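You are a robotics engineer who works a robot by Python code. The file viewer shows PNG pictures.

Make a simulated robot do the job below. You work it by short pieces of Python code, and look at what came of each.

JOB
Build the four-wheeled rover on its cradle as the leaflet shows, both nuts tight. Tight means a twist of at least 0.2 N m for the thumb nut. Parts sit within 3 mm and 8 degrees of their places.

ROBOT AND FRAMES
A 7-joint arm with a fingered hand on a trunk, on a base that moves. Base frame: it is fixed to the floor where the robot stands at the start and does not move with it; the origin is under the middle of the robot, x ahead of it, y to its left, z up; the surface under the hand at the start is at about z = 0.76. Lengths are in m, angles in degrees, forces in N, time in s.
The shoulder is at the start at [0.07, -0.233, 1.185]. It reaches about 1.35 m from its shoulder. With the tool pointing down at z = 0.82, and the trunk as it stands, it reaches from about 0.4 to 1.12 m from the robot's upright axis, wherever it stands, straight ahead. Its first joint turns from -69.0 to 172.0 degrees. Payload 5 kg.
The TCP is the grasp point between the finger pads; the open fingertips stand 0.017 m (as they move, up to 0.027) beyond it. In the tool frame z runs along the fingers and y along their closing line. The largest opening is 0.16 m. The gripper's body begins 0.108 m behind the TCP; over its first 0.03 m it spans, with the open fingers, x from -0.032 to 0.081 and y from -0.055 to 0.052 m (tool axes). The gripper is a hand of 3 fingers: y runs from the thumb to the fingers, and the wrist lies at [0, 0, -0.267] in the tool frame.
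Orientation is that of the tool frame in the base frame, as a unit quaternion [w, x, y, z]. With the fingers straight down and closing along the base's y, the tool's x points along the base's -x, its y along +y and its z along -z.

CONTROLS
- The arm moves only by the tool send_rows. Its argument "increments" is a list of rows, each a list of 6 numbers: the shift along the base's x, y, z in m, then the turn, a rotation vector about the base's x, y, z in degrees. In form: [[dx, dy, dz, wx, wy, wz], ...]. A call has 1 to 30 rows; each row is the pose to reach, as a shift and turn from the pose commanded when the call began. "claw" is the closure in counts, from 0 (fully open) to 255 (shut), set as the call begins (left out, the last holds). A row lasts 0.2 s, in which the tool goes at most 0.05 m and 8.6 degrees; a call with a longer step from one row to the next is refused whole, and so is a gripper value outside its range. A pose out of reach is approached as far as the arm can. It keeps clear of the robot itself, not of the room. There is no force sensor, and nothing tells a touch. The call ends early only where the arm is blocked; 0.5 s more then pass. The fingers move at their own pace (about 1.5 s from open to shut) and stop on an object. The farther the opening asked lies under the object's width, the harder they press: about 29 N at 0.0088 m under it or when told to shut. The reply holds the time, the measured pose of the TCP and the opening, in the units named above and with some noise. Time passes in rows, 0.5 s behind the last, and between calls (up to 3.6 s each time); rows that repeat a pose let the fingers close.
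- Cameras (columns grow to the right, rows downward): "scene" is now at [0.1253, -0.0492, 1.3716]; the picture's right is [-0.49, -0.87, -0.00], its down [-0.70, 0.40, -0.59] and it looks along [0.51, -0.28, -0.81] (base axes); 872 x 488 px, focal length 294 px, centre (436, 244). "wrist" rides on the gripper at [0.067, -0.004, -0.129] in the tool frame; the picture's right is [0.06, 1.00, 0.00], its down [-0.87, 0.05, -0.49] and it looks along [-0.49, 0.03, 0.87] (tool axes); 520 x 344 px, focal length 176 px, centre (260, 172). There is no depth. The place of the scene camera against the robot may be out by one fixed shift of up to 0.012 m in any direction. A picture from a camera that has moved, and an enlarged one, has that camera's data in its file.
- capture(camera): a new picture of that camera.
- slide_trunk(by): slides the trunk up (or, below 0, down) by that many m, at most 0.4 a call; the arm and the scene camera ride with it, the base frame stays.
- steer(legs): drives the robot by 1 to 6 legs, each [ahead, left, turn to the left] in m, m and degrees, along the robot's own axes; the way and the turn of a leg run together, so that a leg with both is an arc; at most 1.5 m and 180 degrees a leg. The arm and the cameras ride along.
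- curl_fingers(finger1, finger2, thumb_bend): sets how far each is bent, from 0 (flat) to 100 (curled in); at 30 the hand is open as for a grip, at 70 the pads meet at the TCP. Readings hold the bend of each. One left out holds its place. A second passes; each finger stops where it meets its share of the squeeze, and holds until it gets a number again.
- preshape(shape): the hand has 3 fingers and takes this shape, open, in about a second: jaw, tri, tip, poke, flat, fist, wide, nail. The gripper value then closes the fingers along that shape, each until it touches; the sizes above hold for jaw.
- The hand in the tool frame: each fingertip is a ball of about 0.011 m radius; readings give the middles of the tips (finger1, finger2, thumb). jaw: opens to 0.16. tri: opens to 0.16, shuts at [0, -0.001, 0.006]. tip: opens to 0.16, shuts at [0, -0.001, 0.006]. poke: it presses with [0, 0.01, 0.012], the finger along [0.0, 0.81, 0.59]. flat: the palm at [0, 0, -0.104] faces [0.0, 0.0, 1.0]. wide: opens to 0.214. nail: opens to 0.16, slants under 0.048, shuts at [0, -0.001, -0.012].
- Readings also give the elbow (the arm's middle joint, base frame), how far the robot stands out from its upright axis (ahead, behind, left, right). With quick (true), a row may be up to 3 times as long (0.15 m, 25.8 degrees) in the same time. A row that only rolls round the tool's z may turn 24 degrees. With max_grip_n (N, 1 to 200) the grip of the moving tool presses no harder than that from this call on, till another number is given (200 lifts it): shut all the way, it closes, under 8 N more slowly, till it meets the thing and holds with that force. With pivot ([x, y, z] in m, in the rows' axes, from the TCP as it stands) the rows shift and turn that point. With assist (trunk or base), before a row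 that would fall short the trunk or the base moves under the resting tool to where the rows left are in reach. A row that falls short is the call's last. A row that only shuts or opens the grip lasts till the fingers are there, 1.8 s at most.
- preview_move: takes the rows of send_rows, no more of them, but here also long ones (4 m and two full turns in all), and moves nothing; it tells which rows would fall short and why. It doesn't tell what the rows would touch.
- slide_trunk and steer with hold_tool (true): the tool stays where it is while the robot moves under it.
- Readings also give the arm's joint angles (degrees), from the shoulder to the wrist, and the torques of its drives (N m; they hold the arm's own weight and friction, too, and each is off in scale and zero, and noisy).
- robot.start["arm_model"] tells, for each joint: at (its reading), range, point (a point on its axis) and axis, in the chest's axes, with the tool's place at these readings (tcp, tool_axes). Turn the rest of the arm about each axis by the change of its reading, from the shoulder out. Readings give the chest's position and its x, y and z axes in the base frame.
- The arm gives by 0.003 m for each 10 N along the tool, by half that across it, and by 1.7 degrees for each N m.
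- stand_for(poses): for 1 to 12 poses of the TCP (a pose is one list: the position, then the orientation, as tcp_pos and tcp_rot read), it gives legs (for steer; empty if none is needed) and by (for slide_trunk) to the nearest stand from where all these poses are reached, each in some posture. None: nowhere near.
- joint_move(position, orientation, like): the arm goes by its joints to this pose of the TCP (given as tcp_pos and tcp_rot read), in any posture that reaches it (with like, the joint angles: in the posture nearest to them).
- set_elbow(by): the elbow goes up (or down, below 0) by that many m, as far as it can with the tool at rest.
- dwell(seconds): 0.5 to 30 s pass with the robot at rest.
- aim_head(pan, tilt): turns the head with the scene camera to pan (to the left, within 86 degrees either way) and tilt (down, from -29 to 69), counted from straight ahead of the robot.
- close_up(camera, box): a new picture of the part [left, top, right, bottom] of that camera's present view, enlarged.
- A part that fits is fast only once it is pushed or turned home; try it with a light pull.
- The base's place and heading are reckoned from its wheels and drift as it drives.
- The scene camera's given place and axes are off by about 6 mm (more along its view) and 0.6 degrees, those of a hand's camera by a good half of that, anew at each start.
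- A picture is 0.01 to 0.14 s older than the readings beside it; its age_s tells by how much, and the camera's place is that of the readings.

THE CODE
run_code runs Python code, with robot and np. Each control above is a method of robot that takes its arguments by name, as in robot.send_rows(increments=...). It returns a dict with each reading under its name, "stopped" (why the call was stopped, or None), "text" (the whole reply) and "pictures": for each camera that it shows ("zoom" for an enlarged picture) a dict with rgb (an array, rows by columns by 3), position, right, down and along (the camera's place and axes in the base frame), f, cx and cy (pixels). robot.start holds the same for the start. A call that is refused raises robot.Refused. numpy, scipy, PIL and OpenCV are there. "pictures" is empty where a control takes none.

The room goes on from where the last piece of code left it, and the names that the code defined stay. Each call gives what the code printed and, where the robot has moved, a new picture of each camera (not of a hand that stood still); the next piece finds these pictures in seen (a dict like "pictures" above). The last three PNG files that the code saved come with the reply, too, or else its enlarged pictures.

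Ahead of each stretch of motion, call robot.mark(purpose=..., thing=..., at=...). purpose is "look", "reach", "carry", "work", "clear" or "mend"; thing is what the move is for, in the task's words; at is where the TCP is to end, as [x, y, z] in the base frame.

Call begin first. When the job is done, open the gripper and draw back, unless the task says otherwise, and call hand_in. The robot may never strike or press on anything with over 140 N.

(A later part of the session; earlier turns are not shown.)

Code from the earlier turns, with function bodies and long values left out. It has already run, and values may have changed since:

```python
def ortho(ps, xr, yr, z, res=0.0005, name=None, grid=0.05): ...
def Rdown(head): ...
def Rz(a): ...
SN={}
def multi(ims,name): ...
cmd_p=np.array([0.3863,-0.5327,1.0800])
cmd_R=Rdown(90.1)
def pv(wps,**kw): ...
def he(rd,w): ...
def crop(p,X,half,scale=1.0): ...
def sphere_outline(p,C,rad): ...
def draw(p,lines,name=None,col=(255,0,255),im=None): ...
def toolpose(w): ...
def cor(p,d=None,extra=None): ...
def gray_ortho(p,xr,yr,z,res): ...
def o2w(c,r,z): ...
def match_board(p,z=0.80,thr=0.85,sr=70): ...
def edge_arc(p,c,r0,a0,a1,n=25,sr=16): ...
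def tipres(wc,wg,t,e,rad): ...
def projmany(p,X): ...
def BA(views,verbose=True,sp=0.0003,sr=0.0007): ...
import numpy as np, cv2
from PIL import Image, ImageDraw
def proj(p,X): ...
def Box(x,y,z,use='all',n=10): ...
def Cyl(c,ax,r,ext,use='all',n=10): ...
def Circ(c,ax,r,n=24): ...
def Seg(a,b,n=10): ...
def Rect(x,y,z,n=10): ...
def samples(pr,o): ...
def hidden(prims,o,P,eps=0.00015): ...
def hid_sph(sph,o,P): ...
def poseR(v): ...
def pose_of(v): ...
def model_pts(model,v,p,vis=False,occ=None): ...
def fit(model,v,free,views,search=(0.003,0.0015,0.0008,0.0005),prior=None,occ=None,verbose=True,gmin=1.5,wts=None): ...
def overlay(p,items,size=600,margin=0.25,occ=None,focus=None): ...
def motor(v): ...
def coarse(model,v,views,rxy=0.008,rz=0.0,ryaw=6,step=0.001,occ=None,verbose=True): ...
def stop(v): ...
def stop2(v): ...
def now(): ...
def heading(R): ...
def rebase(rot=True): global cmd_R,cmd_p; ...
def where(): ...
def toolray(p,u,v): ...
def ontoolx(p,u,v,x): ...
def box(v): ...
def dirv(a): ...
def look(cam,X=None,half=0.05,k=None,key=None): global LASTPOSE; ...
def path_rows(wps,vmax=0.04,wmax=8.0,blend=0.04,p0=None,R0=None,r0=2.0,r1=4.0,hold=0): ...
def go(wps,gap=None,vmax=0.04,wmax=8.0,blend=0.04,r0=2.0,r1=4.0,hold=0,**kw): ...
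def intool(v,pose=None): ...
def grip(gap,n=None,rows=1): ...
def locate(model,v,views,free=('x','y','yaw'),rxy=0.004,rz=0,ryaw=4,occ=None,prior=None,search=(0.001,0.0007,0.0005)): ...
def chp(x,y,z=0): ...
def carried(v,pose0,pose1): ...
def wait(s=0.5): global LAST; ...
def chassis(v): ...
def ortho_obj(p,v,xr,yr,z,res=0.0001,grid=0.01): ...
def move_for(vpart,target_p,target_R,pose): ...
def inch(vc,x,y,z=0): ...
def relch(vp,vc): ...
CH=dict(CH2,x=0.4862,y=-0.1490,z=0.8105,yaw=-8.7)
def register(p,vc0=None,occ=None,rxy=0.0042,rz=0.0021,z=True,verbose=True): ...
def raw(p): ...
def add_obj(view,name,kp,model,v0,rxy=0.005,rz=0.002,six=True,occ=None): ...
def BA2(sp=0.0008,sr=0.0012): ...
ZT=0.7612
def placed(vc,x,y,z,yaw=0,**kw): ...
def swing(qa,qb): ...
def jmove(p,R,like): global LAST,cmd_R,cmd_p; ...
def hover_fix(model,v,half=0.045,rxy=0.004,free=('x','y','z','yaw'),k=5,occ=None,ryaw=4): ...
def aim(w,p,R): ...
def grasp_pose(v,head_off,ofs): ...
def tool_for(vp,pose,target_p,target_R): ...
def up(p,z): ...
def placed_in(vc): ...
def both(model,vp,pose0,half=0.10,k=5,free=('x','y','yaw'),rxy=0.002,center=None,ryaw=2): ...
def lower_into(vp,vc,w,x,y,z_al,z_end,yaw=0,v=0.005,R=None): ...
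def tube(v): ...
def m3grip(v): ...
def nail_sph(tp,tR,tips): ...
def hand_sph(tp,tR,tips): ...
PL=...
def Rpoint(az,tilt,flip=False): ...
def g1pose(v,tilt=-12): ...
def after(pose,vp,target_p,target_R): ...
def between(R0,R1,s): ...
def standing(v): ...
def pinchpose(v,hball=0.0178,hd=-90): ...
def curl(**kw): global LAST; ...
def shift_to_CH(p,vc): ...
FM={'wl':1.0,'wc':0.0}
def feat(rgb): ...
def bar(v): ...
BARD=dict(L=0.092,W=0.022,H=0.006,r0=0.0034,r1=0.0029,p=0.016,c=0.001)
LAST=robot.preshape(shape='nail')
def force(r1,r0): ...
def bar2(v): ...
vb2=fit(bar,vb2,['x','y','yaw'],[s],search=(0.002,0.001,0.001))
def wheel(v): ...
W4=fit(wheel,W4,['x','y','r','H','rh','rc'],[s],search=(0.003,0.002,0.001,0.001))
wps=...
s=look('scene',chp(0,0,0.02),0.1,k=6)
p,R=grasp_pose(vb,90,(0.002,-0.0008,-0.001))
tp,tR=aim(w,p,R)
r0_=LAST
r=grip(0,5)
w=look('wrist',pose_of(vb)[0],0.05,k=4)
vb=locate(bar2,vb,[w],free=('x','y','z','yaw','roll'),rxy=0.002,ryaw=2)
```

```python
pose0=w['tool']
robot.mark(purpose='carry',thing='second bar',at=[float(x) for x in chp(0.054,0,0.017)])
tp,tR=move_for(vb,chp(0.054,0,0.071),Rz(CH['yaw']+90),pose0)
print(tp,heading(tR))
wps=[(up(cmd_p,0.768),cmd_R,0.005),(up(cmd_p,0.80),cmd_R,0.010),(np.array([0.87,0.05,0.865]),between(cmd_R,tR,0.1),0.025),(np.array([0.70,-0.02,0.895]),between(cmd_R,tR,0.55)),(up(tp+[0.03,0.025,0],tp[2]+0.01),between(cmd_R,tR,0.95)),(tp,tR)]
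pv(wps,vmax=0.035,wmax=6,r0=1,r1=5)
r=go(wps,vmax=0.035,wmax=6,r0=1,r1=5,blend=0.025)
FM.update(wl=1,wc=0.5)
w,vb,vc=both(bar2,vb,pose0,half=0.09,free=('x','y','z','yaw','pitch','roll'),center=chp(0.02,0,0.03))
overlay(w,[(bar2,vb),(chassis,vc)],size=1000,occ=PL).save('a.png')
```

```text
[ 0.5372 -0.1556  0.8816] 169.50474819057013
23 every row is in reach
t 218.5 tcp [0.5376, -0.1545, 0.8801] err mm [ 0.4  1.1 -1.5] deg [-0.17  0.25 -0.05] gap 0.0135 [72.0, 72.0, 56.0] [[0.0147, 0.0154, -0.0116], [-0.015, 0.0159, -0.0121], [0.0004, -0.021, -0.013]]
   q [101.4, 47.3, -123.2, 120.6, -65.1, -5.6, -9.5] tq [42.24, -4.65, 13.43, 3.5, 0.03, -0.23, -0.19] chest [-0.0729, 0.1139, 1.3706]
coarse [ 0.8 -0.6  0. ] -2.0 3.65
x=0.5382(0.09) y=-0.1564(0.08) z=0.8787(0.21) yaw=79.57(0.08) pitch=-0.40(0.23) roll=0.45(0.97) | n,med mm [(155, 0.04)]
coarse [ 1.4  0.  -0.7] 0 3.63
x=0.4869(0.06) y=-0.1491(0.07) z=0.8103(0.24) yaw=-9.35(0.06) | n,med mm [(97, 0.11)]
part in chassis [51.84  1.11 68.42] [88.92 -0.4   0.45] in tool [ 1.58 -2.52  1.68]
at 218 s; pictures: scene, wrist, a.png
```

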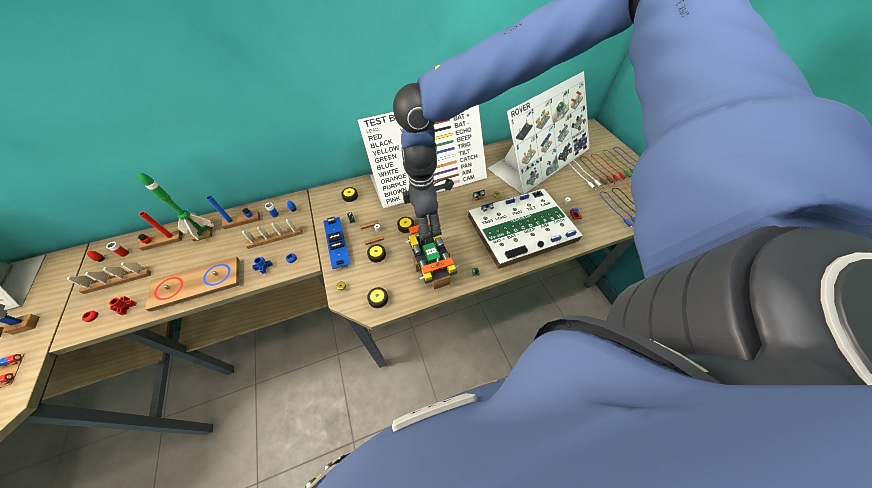

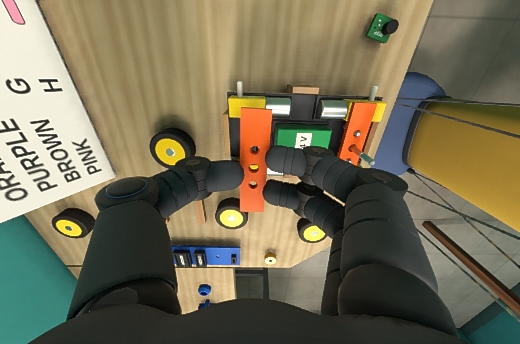

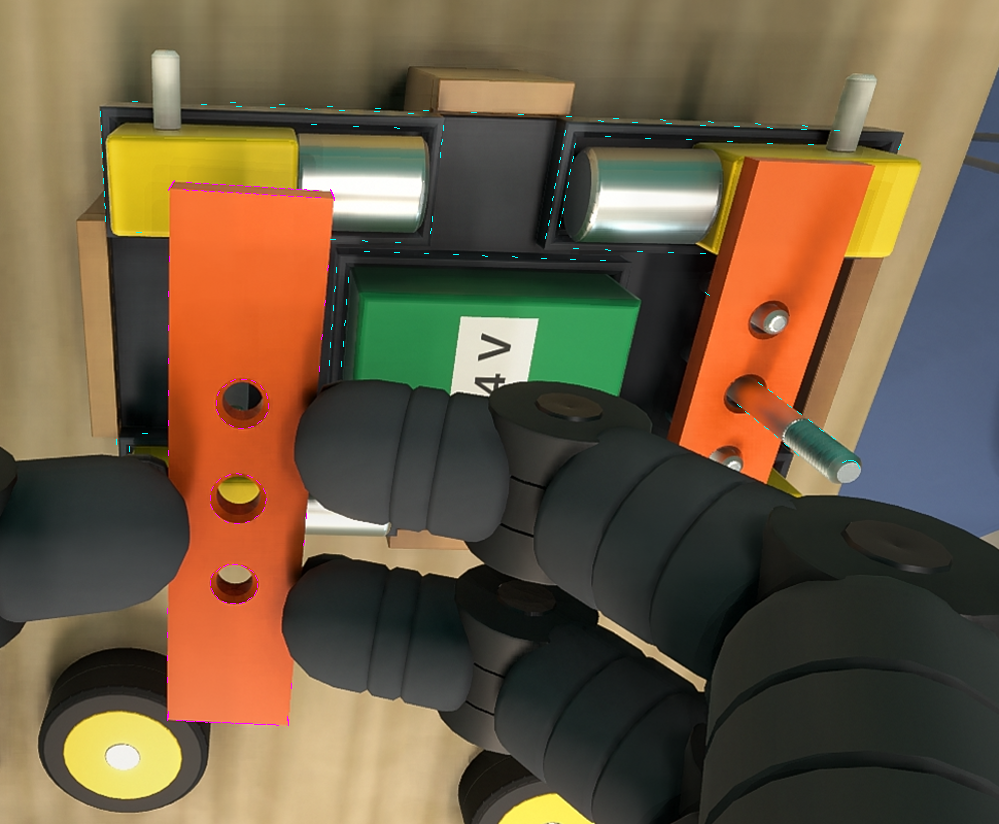

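```python
Rt=Rz(vc['yaw']+90)
tp,tR=move_for(vb,inch(vc,0.054,0,0.064),Rt,w['tool'])
print(tp-cmd_p)
r0_=LAST; pose0=w['tool']
r=go([(tp,tR,0.004),(tp+[0,0,-0.012],tR,0.004),(tp+[0,0,-0.036],tR,0.008),(tp+[0,0,-0.064+0.0155],tR,0.005)],blend=0.001,wmax=3,r0=1,r1=2)
print(force(r,r0_))
w,vb,vc=both(bar2,vb,pose0,half=0.08,free=('x','y','z','yaw','pitch','roll'),center=chp(0.02,0,0.01))
overlay(w,[(bar2,vb),(chassis,vc)],size=900,occ=PL).save('a.png')
FM.update(wl=1,wc=0.5)
s20=cor(SN['s20'])
S1=dict(x=0.692,y=-0.052,z=ZT,yaw=0,pitch=0,roll=0,r=0.009,H=0.022,ri=0.0035)
S1=coarse(tube,S1,[s20],rxy=0.008,ryaw=0,step=0.001)
S1=fit(tube,S1,['x','y','r','H','ri'],[s20],search=(0.002,0.001,0.001))
ims=[overlay(s20,[(tube,S1)],size=400,margin=0.8)]
for k in ('w1','w13'):
    q=cor(SN[k]); v=coarse(tube,S1,[q],rxy=0.006,ryaw=0,step=0.001); v=fit(tube,v,['x','y','r','H','ri'],[q],search=(0.002,0.001,0.0005)); ims.append(overlay(q,[(tube,v)],size=400,margin=0.8))
multi(ims,'b.png')
```

```text
[ 0.0019 -0.0015 -0.0045]
t 221.2 tcp [0.5384, -0.1557, 0.8287] err mm [-0.7  1.4  0. ] deg [ 0.01  0.07 -0.08] gap 0.0135 [72.0, 72.0, 56.0] [[0.0147, 0.0154, -0.0116], [-0.015, 0.0159, -0.0121], [0.0004, -0.021, -0.013]]
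   q [96.6, 46.4, -123.9, 117.8, -62.3, -9.7, -12.7] tq [42.34, -1.64, 12.46, 4.36, 0.1, -0.4, -0.23] chest [-0.0729, 0.1139, 1.3706]
[ 0.92  0.69  0.8  -0.24  0.39 -0.04]
coarse [0.1 0.1 0. ] 0.0 4.12
x=0.5404(0.10) y=-0.1589(0.09) z=0.8269(0.26) yaw=80.78(0.08) pitch=0.02(0.26) roll=0.65(1.02) | n,med mm [(136, 0.05)]
coarse [ 0.7 -2.1  1.4] 0 3.88
x=0.4864(0.05) y=-0.1512(0.06) z=0.8125(0.14) yaw=-9.57(0.06) | n,med mm [(110, 0.1)]
part in chassis [54.58  1.35 14.4 ] [90.35  0.02  0.65] in tool [ 1.79 -2.32  1.23]
coarse [ 0. -1.  0.] 0 4.63
x=0.6924(0.28) y=-0.0527(0.11) r=0.0090(0.09) H=0.0216(0.39) ri=0.0030(0.22) | n,med mm [(81, 0.14)]
Traceback (most recent call last):
  File "code115", line 17, in <module>
    q=cor(SN[k]); v=coarse(tube,S1,[q],rxy=0.006,ryaw=0,step=0.001); v=fit(tube,v,['x','y','r','H','ri'],[q],search=(0.002,0.001,0.0005)); ims.append(overlay(q,[(tube,v)],size=400,margin=0.8))
                    ~~~~~~^^^^^^^^^^^^^^^^^^^^^^^^^^^^^^^^^^^^^^^^^
AttributeError: 'int' object has no attribute 'argmax'
at 221 s; pictures: scene, wrist, a.png
```

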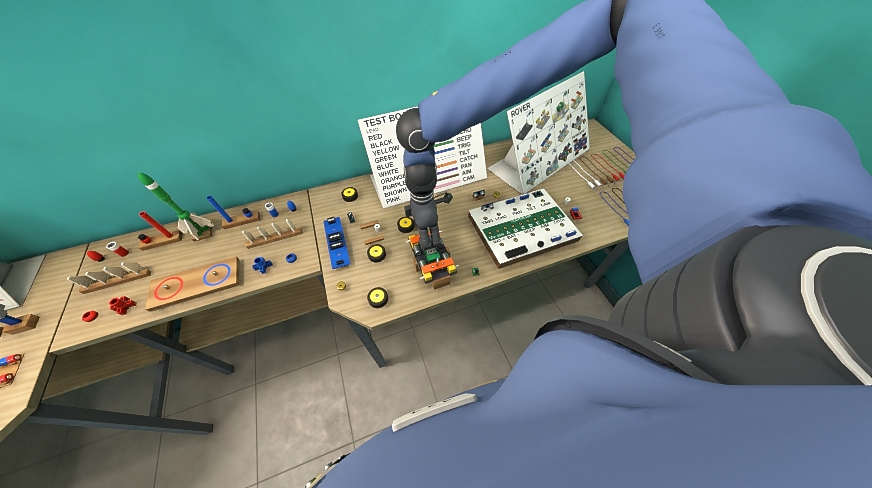

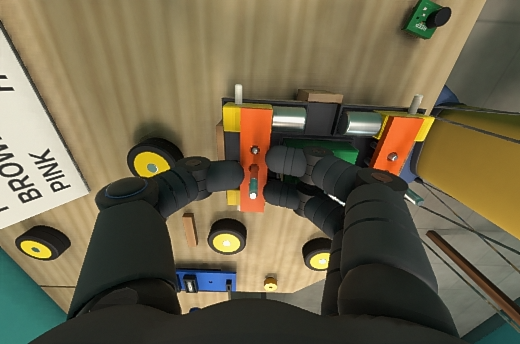

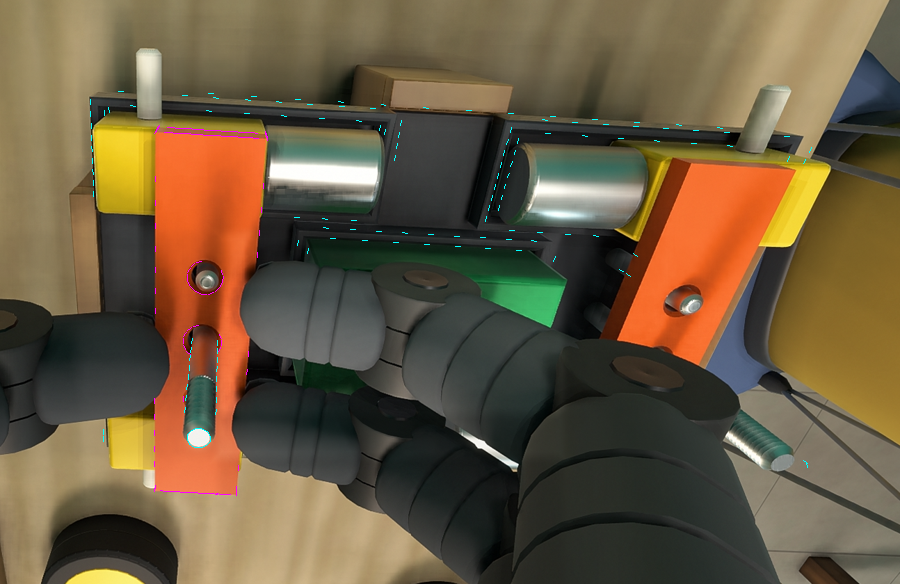

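```python
PL.append((bar,placed(CH,0.054,0,0.0145,90,**BARD)))
FM.update(wl=1,wc=1)
WH={}
s=look('scene',np.array([[0.455,0.043,0.77],[0.605,-0.015,0.77],[0.66,-0.145,0.77],[0.72,0.09,0.78]]),0.06,k=6,key='s21')
ims=[]
for n,(x,y) in dict(a=(0.455,0.043),b=(0.605,-0.015),c=(0.66,-0.145)).items():
    v=dict(W4,x=x,y=y); v=coarse(wheel,v,[s],rxy=0.012,ryaw=0,step=0.001); v=fit(wheel,v,['x','y'],[s],search=(0.002,0.001)); WH[n]=v; ims.append(overlay(s,[(wheel,v)],size=300))
WH['d']=W4
STR=[]
for x,y in ((0.656,-0.024),(0.726,-0.035)):
    v=dict(L=0.014,W=0.064,H=0.009,x=x,y=y,z=ZT,yaw=-9,pitch=0,roll=0); v=locate(box,v,[s],rxy=0.005); STR.append(v); ims.append(overlay(s,[(box,v)],size=300))
multi(ims,'a.png')
def dist_obs(c,ob):
    kind,v=ob; p,R=pose_of(v); q=R.T@(c-p)
    if kind=='cyl':
        h=np.hypot(q[0],q[1])-v['r']; d=np.array([h,abs(q[2]-v['H']/2)-v['H']/2])
    else: d=np.abs(q-[0,0,v['H']/2])-np.array([v['L'],v['W'],v['H']])/2
    return np.linalg.norm(np.maximum(d,0))+min(d.max(),0)
def clear(p,R,tips,obs):
    sp=hand_sph(p,R,tips)
    return [round(1000*min(dist_obs(c,o)-rr for c,rr in sp),1) for o in obs]
obs=[('box',v) for v in STR]+[('cyl',WH['b']),('cyl',WH['c'])]
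tips=[[0.015,0.025,-0.012],[-0.015,0.025,-0.012],[0,-0.027,-0.012]]
for h in range(60,180,10):
    p,R=grasp_pose(S1,h,(0,-0.003,0.004)); print(h,clear(p,R,tips,obs))
```

```text
coarse [0. 3. 0.] 0 5.62
x=0.4547(0.10) y=0.0463(0.07) | n,med mm [(111, 0.08)]
coarse [-6.  5.  0.] 0 5.62
x=0.5991(0.12) y=-0.0104(0.07) | n,med mm [(111, 0.13)]
coarse [-2.  2.  0.] 0 5.15
x=0.6584(0.13) y=-0.1427(0.09) | n,med mm [(109, 0.13)]
coarse [ 0.6 -0.8  0. ] 0.0 4.01
x=0.6565(0.11) y=-0.0244(0.08) yaw=-8.98(0.36) | n,med mm [(82, 0.13)]
coarse [-0.8 -0.1  0. ] 0.0 3.98
x=0.7255(0.12) y=-0.0351(0.08) yaw=-8.40(0.41) | n,med mm [(79, 0.12)]
60 [np.float64(16.3), np.float64(-5.0), np.float64(54.2), np.float64(6.9)]
70 [np.float64(12.6), np.float64(-4.4), np.float64(48.8), np.float64(5.9)]
80 [np.float64(7.7), np.float64(-1.8), np.float64(42.5), np.float64(7.3)]
90 [np.float64(3.4), np.float64(2.3), np.float64(34.5), np.float64(11.1)]
100 [np.float64(-0.1), np.float64(7.1), np.float64(26.1), np.float64(16.8)]
110 [np.float64(-2.6), np.float64(5.8), np.float64(18.5), np.float64(24.0)]
120 [np.float64(-4.1), np.float64(2.1), np.float64(11.8), np.float64(32.0)]
130 [np.float64(-4.7), np.float64(-1.3), np.float64(7.5), np.float64(39.7)]
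140 [np.float64(-4.9), np.float64(-4.0), np.float64(6.0), np.float64(47.5)]
150 [np.float64(-4.9), np.float64(-4.9), np.float64(7.5), np.float64(50.4)]
160 [np.float64(-4.5), np.float64(-5.0), np.float64(7.9), np.float64(44.8)]
170 [np.float64(-3.3), np.float64(-5.0), np.float64(6.1), np.float64(39.3)]
at 221 s; pictures: a.png
```

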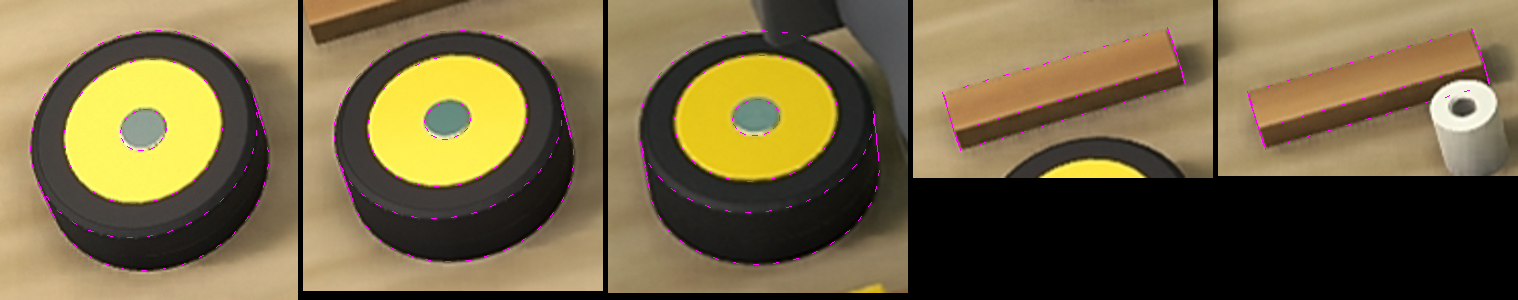

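```python
robot.mark(purpose='clear',thing='second bar',at=[float(x) for x in up(cmd_p,0.89)])
r=grip(0.031)
p,R=grasp_pose(S1,92,(0,0.001,0.004))
robot.mark(purpose='reach',thing='first spacer',at=[float(x) for x in p])
wps=[(up(cmd_p,0.90),cmd_R,0.025),(np.array([0.62,-0.09,0.885]),between(cmd_R,R,0.6)),(up(p,0.84),R),(up(p,0.80),R,0.02)]
pv(wps)
r=go(wps,vmax=0.04,blend=0.02)
FM.update(wl=1,wc=0.5)
w=look('wrist',pose_of(S1)[0]+[0,0,0.01],0.04,k=6,key='w22')
v=locate(tube,S1,[w],free=('x','y','r','H','ri'),rxy=0.004)
print(intool(v,w['tool'])[0]*1000)
s=look('scene',np.array([chp(0,0,0.02),[0.69,-0.05,0.77]]),0.08,k=6,key='s22')
multi([overlay(w,[(tube,v)],size=700,margin=1.2),Image.fromarray(s['rgb'])],'a.png')
```

```text
t 222.3 tcp [0.5385, -0.1558, 0.8289] err mm [-0.6  1.3  0.2] deg [ 0.01  0.07 -0.08] gap 0.0278 [68.0, 68.0, 52.0] [[0.0154, 0.0266, -0.0119], [-0.0143, 0.0259, -0.012], [0.0001, -0.0269, -0.013]]
   q [96.6, 46.4, -123.9, 117.8, -62.3, -9.8, -12.7] tq [42.13, -2.39, 13.14, 4.77, 0.08, -0.27, -0.2] chest [-0.0729, 0.1139, 1.3706]
18 every row is in reach
t 226.3 tcp [0.6934, -0.0538, 0.7983] err mm [ 1.  -0.1 -1.7] deg [-0.23 -0.   -0.05] gap 0.0279 [67.0, 67.0, 52.0] [[0.0154, 0.0266, -0.0119], [-0.0143, 0.0259, -0.012], [0.0001, -0.0269, -0.013]]
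   q [89.3, 31.4, -114.7, 94.4, -65.3, -2.9, 60.5] tq [52.83, 0.99, 14.62, 3.62, 0.07, -0.37, -0.13] chest [-0.0719, 0.1141, 1.3668]
coarse [ 0.2 -0.5  0. ] 0 4.57
x=0.6928(0.20) y=-0.0531(0.05) r=0.0089(0.05) H=0.0216(0.46) ri=0.0033(0.11) | n,med mm [(80, 0.05)]
[-0.976  -0.817  38.7379]
at 226 s; pictures: scene, wrist, a.png
```

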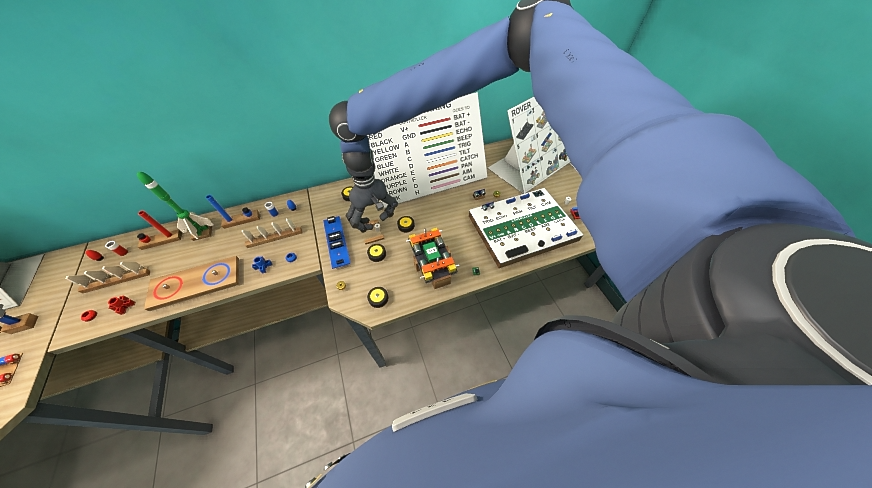

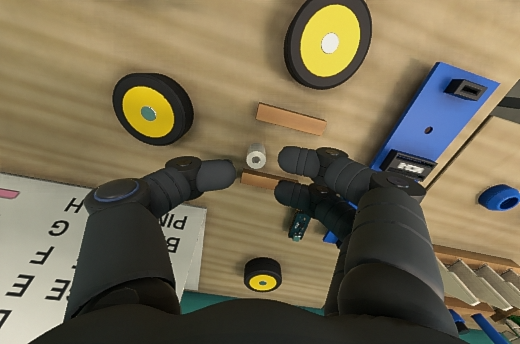

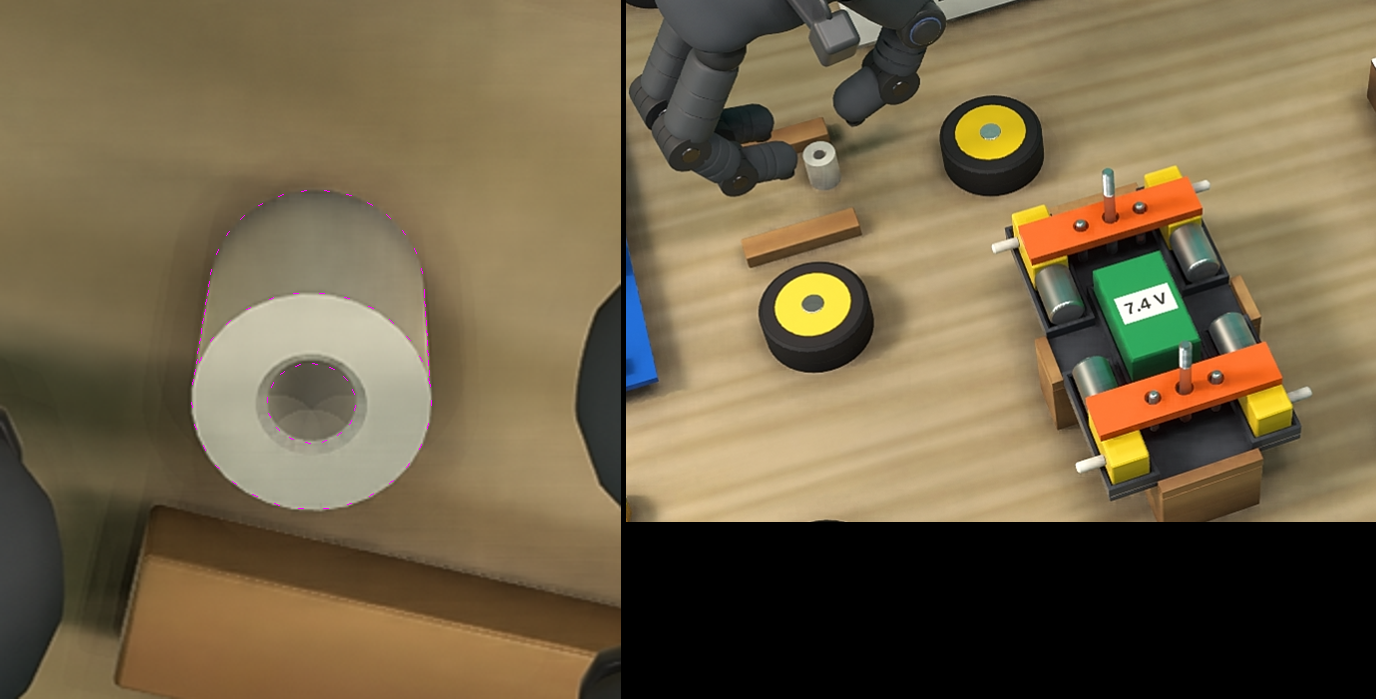

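```python
SPD=dict(r=0.009,H=0.022,ri=0.0042)
vs=fit(tube,dict(v,**SPD),['x','y','z'],[w],search=(0.0007,0.0005,0.0003))
vs2=fit(tube,dict(vs),['x','y','z','H','ri'],[w],search=(0.0005,0.0003))
print(intool(vs,w['tool'])[0]*1000)
R=Rdown(92); p=pose_of(vs)[0]-R@np.array([0,0.0015,0.004])
tp,tR=aim(w,p,R); print(tp-cmd_p)
r0_=LAST
r=go([(tp+[0,0,0.02],tR,0.012),(tp,tR,0.008)],blend=0.004,r0=1,r1=2)
print(force(r,r0_))
r=grip(0.005,5)
w=look('wrist',pose_of(vs)[0]+[0,0,0.01],0.035,k=6)
vs1=locate(tube,vs,[w],free=('x','y','z'),rxy=0.003,rz=0.001)
print(intool(vs1,w['tool'])[0]*1000)
overlay(w,[(tube,vs1)],size=700,margin=1.2).save('a.png')
```

```text
x=0.6933(0.25) y=-0.0531(0.04) z=0.7600(0.54) | n,med mm [(79, 0.03)]
x=0.6933(0.28) y=-0.0531(0.04) z=0.7601(0.89) H=0.0219(0.48) ri=0.0042(0.07) | n,med mm [(79, 0.01)]
[-1.4624 -0.8178 39.9882]
[ 0.0016 -0.0024 -0.036 ]
t 227.9 tcp [0.6941, -0.0565, 0.764] err mm [ 0.1 -0.4 -0. ] deg [0.28 0.19 0.04] gap 0.0279 [67.0, 67.0, 52.0] [[0.0154, 0.0266, -0.0119], [-0.0143, 0.0259, -0.012], [0.0001, -0.0269, -0.013]]
   q [87.3, 31.0, -116.0, 92.2, -62.4, -3.3, 58.8] tq [52.98, 0.71, 14.39, 3.56, 0.23, -0.35, -0.16] chest [-0.0726, 0.1158, 1.3651]
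[-0.31 -0.27  0.56 -0.03 -0.03 -0.03]
t 229.4 tcp [0.6941, -0.0563, 0.7641] err mm [ 0.1 -0.2  0.1] deg [0.28 0.19 0.04] gap 0.0065 [74.0, 74.0, 58.0] [[0.0154, 0.0123, -0.0122], [-0.0147, 0.0126, -0.0123], [-0.0003, -0.0166, -0.0142]]
   q [87.3, 31.0, -116.0, 92.2, -62.4, -3.3, 58.8] tq [52.42, 0.92, 14.11, 3.38, 0.07, -0.23, -0.13] chest [-0.0725, 0.1158, 1.3651]
coarse [ 1.9 -0.9 -0.3] 0 5.04
x=0.6943(0.40) y=-0.0539(0.08) z=0.7614(0.64) | n,med mm [(53, 0.06)]
[-0.5172  1.5922  3.0641]
at 229 s; pictures: scene, wrist, a.png
```

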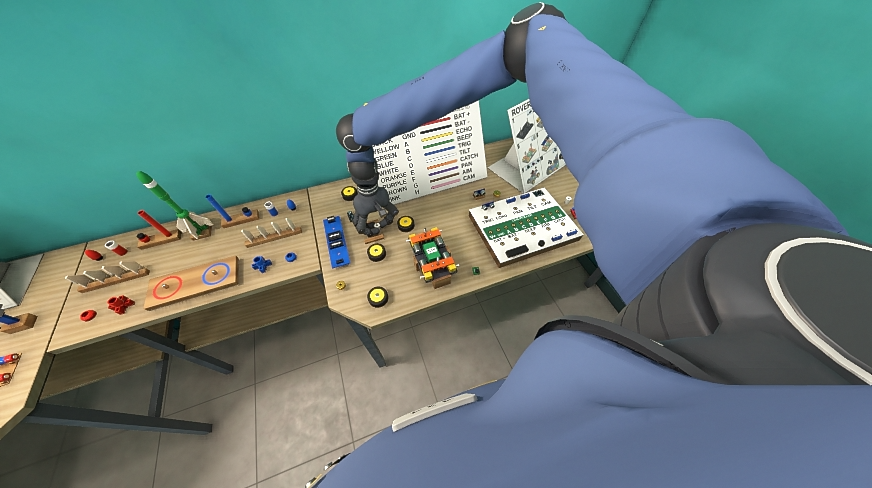

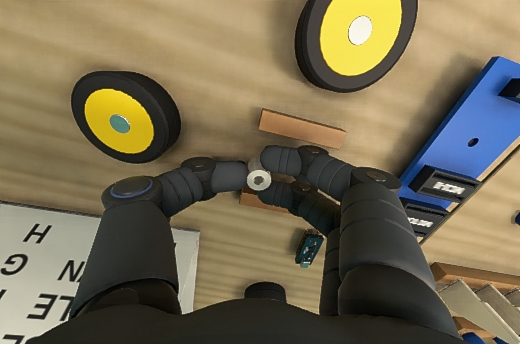

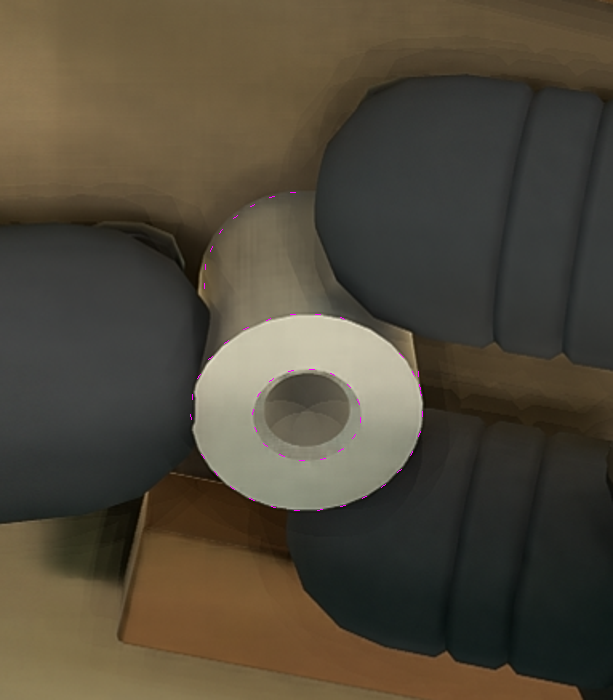

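```python
pose0=w['tool']; vs=dict(vs1); 
pt=np.array([0.0,0.0016,0.004]); vs.update(dict(zip('xyz',pose0[0]+pose0[1]@pt)))
robot.mark(purpose='carry',thing='first spacer',at=[float(x) for x in chp(0.054,0,0.025)])
tp,tR=move_for(vs,chp(0.054,0,0.069),Rz(0),pose0)
wps=[(up(cmd_p,0.79),cmd_R,0.012),(np.array([0.675,-0.07,0.86]),tR),(up(tp+[0.04,0.03,0],tp[2]+0.012),tR),(tp,tR)]
r=go(wps,vmax=0.035,r0=1,r1=5,blend=0.025)
FM.update(wl=1,wc=0.5)
w,vs,vc=both(tube,vs,pose0,half=0.09,k=6,free=('x','y','z'),center=chp(0.01,0,0.03))
overlay(w,[(tube,vs),(chassis,vc)],size=1200,occ=PL).save('a.png')
```

```text
t 232.4 tcp [0.5386, -0.1596, 0.8842] err mm [-0.6  0.7  0.1] deg [ 0.17  0.07 -0.08] gap 0.0054 [74.0, 74.0, 59.0] [[0.0147, 0.0126, -0.0105], [-0.0147, 0.0126, -0.0123], [-0.0005, -0.0162, -0.0135]]
   q [96.1, 49.9, -115.5, 120.0, -69.9, -6.9, 65.9] tq [40.81, -1.51, 13.86, 5.22, 0.06, -0.16, -0.07] chest [-0.0724, 0.1133, 1.3717]
coarse [0.8 0.1 0. ] 0 5.16
x=0.5395(0.36) y=-0.1567(0.08) z=0.8799(0.60) | n,med mm [(54, 0.06)]
coarse [ 1.4 -0.7 -0.7] 0 3.5
x=0.4871(0.03) y=-0.1495(0.03) z=0.8104(0.15) yaw=-8.78(0.04) | n,med mm [(163, 0.07)]
part in chassis [52.92  0.91 69.43] [ 8.99 -0.01 -0.32] in tool [-0.45  1.52  3.64]
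at 232 s; pictures: scene, wrist, a.png
```

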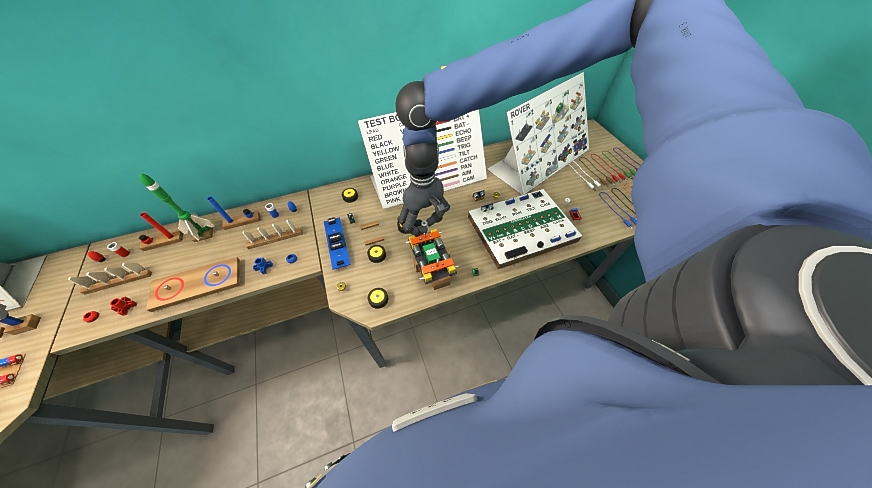

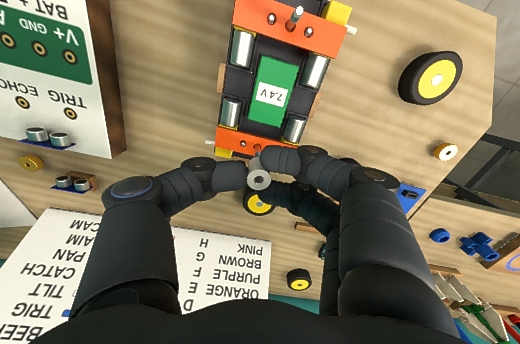

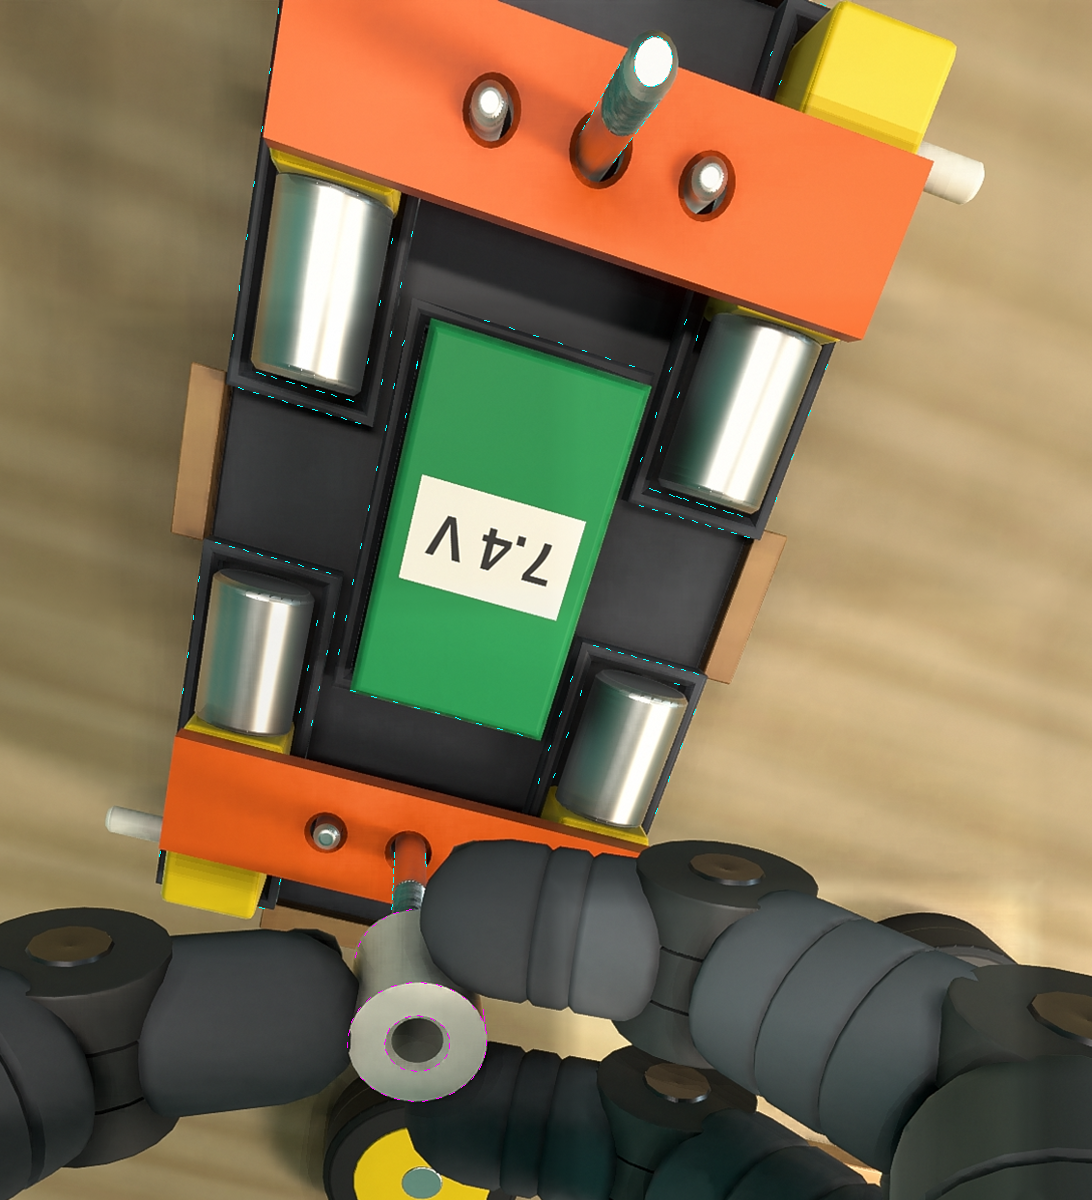

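```python
r0_=LAST; pose0=w['tool']
tp,tR=move_for(vs,inch(vc,0.054,0,0.064),pose_of(vs)[1],w['tool'])
print(tp-cmd_p)
r=go([(tp,tR,0.004),(tp+[0,0,-0.012],tR,0.004),(tp+[0,0,-0.034],tR,0.008),(tp+[0,0,-0.064+0.0215],tR,0.005)],blend=0.001,wmax=3,r0=1,r1=2)
print(force(r,r0_))
w,vs,vc=both(tube,vs,pose0,half=0.08,free=('x','y','z'),center=chp(0.03,0,0.02))
overlay(w,[(tube,vs),(chassis,vc)],size=900,occ=PL).save('a.png')
s=look('scene',np.array([[0.465,-0.70,0.77],[0.40,-0.69,0.77]]),0.06,k=6,key='s23')
S2=dict(x=0.465,y=-0.70,z=ZT,yaw=0,pitch=0,roll=0,**SPD)
S2=coarse(tube,S2,[s],rxy=0.015,ryaw=0,step=0.001); S2=fit(tube,S2,['x','y'],[s],search=(0.002,0.001))
multi([overlay(s,[(tube,S2)],size=500,margin=3),ortho(cor(SN['w15']),(0.33,0.6),(-0.82,-0.58),0.765,0.0004)],'b.png')
```

```text
[ 0.0009 -0.0011 -0.0054]
t 234.9 tcp [0.5402, -0.1615, 0.8347] err mm [ 0.  -0.2 -1.5] deg [ 0.06  0.07 -0.08] gap 0.0054 [74.0, 74.0, 59.0] [[0.0147, 0.0126, -0.0105], [-0.0147, 0.0126, -0.0123], [-0.0005, -0.0162, -0.0135]]
   q [91.8, 49.3, -116.2, 117.3, -67.2, -10.1, 63.6] tq [40.97, 0.91, 12.32, 4.75, -0.4, -0.61, -0.18] chest [-0.0725, 0.1133, 1.3717]
[-0.25  2.23  1.62 -0.14  0.19 -0.1 ]
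coarse [0.1 0.1 0. ] 0 5.53
x=0.5396(0.36) y=-0.1595(0.07) z=0.8330(0.62) | n,med mm [(43, 0.02)]
coarse [-0.7 -0.7  1.4] 0 3.6
x=0.4851(0.05) y=-0.1498(0.05) z=0.8130(0.27) yaw=-9.64(0.06) | n,med mm [(133, 0.17)]
part in chassis [55.4  -0.41 19.94] [ 9.78 -0.07 -0.43] in tool [-0.56  1.89  3.57]
coarse [3. 2. 0.] 0 4.13
x=0.4681(0.12) y=-0.6987(0.15) | n,med mm [(70, 0.13)]
at 235 s; pictures: scene, wrist, a.png, b.png
```

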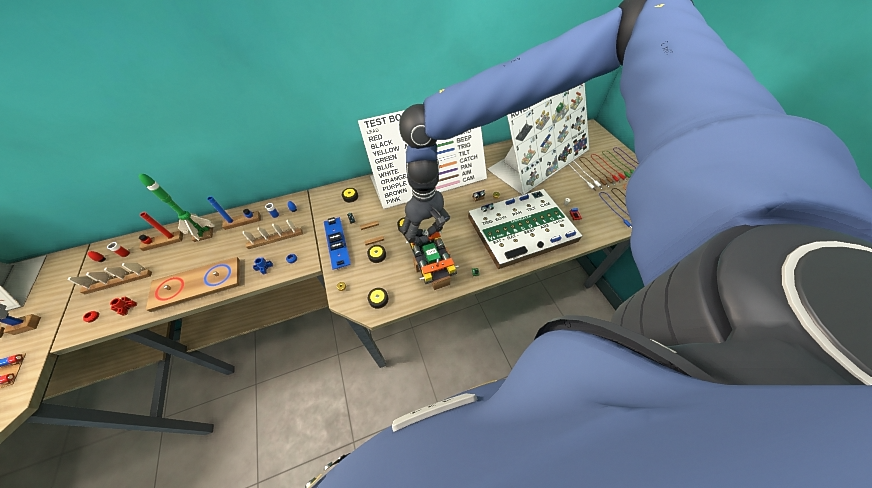

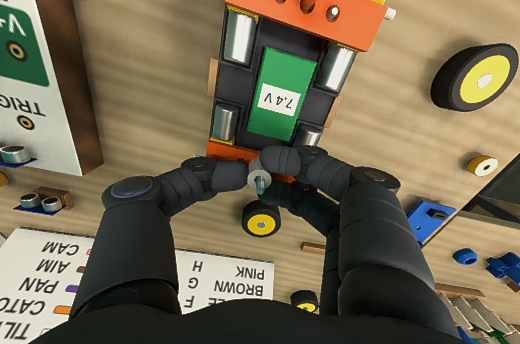

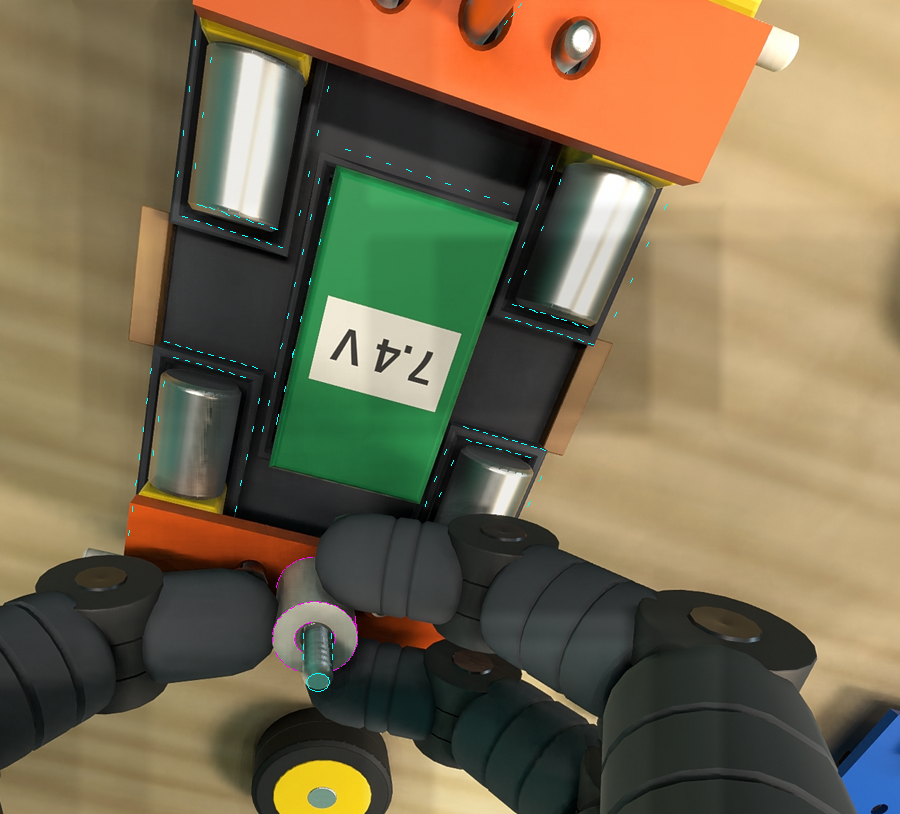

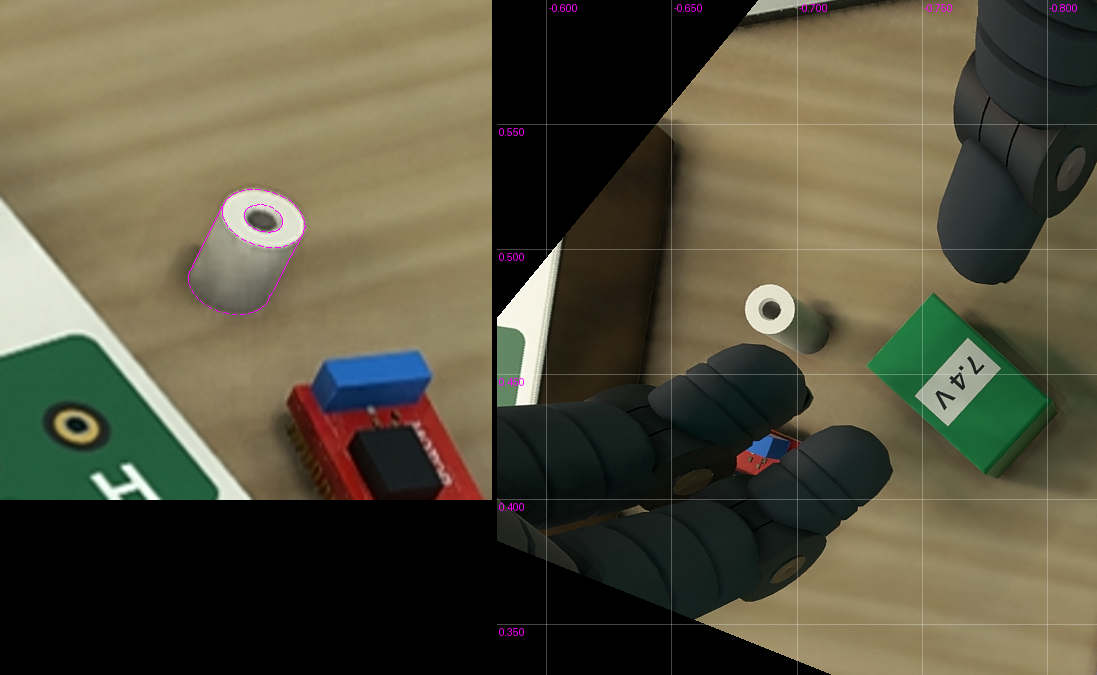

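```python
PL.append((tube,placed(CH,0.054,0,0.0205,0,**SPD)))
TB=dict(L=0.22,W=0.30,H=0.035,x=0.465,y=-0.487,z=ZT,yaw=-9,pitch=0,roll=0)
s=look('scene',None,k=3,key='s24')
TB=locate(box,TB,[s],free=('x','y','yaw','L','W','H'),rxy=0.01,search=(0.004,0.002,0.001))
RM=dict(L=0.045,W=0.034,H=0.022,x=0.40,y=-0.69,z=ZT,yaw=-9,pitch=0,roll=0)
s23=cor(SN['s23'])
multi([overlay(s,[(box,TB)],size=600),overlay(s23,[(box,RM)],size=600,margin=0.6)],'a.png')
S2.update(x=0.468,y=-0.701)
for h in range(-60,200,10):
    p,R=grasp_pose(S2,h,(0,0.0015,0.004)); print(h,clear(p,R,tips,[('box',TB),('box',RM)]))
```

```text
coarse [-7.  3.  0.] 0.0 3.56
x=0.4587(0.51) y=-0.4849(0.57) yaw=-8.81(0.14) L=0.2232(0.60) W=0.3000(0.63) H=0.0318(0.86) | n,med mm [(64, 0.21)]
-60 [np.float64(2.3), np.float64(10.7)]
-50 [np.float64(8.5), np.float64(3.0)]
-40 [np.float64(16.1), np.float64(-4.2)]
-30 [np.float64(25.0), np.float64(-8.6)]
-20 [np.float64(34.7), np.float64(-9.7)]
-10 [np.float64(31.8), np.float64(-9.9)]
0 [np.float64(23.4), np.float64(-9.7)]
10 [np.float64(15.3), np.float64(-8.9)]
20 [np.float64(8.3), np.float64(-5.2)]
30 [np.float64(2.7), np.float64(1.8)]
40 [np.float64(-1.2), np.float64(9.5)]
50 [np.float64(-3.5), np.float64(16.9)]
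60 [np.float64(-4.9), np.float64(24.0)]
70 [np.float64(-4.8), np.float64(25.2)]
80 [np.float64(-3.7), np.float64(20.5)]
90 [np.float64(-4.5), np.float64(15.5)]
100 [np.float64(-5.0), np.float64(9.4)]
110 [np.float64(-4.0), np.float64(3.0)]
120 [np.float64(-1.9), np.float64(-3.5)]
130 [np.float64(1.6), np.float64(-7.4)]
140 [np.float64(6.8), np.float64(-8.6)]
150 [np.float64(13.5), np.float64(-9.0)]
160 [np.float64(21.4), np.float64(-8.7)]
170 [np.float64(29.8), np.float64(-7.8)]
180 [np.float64(37.1), np.float64(-8.5)]
190 [np.float64(27.3), np.float64(-9.0)]
at 235 s; pictures: a.png
```

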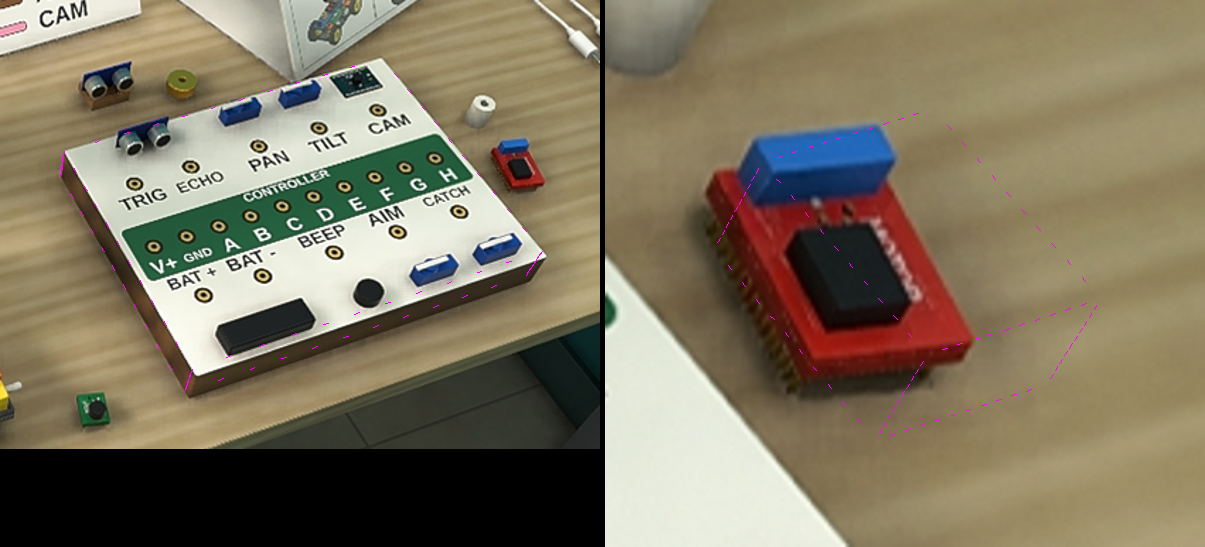

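```python
FM.update(wl=0.3,wc=1)
pcb=dict(L=0.042,W=0.028,H=0.003,x=0.402,y=-0.68,z=ZT+0.009,yaw=-9,pitch=0,roll=0)
pcb=locate(box,pcb,[s23],free=('x','y','yaw','L','W'),rxy=0.006,ryaw=6,search=(0.002,0.001,0.001))
blk=dict(L=0.008,W=0.022,H=0.009,x=0.418,y=-0.683,z=ZT+0.012,yaw=pcb['yaw'],pitch=0,roll=0)
blk=locate(box,blk,[s23],free=('x','y','L','W','H'),rxy=0.005,search=(0.002,0.001,0.001))
w15=cor(SN['w15']); w2=cor(SN['w2'])
ims=[overlay(s23,[(box,pcb),(box,blk)],size=500,margin=0.6)]
for q in (w15,w2):
    try: ims.append(overlay(dict(q,sph=[]),[(box,pcb),(box,blk),(tube,S2)],size=500,margin=0.3))
    except Exception as e: print(e)
multi(ims,'a.png')
TB2=dict(TB,x=0.465,y=-0.487,L=0.22,H=0.035)
for h in list(range(0,45,5))+[110,120,130,140,150]:
    p,R=grasp_pose(S2,h,(0,0.0015,0.004)); print(h,[float(x) for x in clear(p,R,tips,[('box',TB2),('box',pcb),('box',blk)])])
```

```text
coarse [4. 2. 0.] -6.0 3.42
x=0.4064(0.17) y=-0.6780(0.19) yaw=-20.70(0.61) L=0.0439(0.41) W=0.0270(0.35) | n,med mm [(58, 0.18)]
coarse [ 4.1 -5.   0. ] 0 4.43
x=0.4225(0.16) y=-0.6893(0.23) L=0.0075(0.27) W=0.0220(0.26) H=0.0085(0.32) | n,med mm [(85, 0.15)]
0 [21.5, -0.9, -8.4]
5 [17.2, 0.3, -7.3]
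10 [13.2, 2.2, -4.7]
15 [9.4, 4.7, -1.4]
20 [6.0, 7.5, 2.0]
25 [2.8, 10.4, 5.5]
30 [0.1, 13.4, 9.0]
35 [-2.3, 16.4, 12.5]
40 [-4.2, 19.4, 16.0]
110 [-7.1, 1.5, 0.3]
120 [-4.9, -0.5, -5.7]
130 [-1.1, -1.0, -8.7]
140 [4.4, -1.1, -8.8]
150 [11.4, -0.7, -8.4]
at 235 s; pictures: a.png
```

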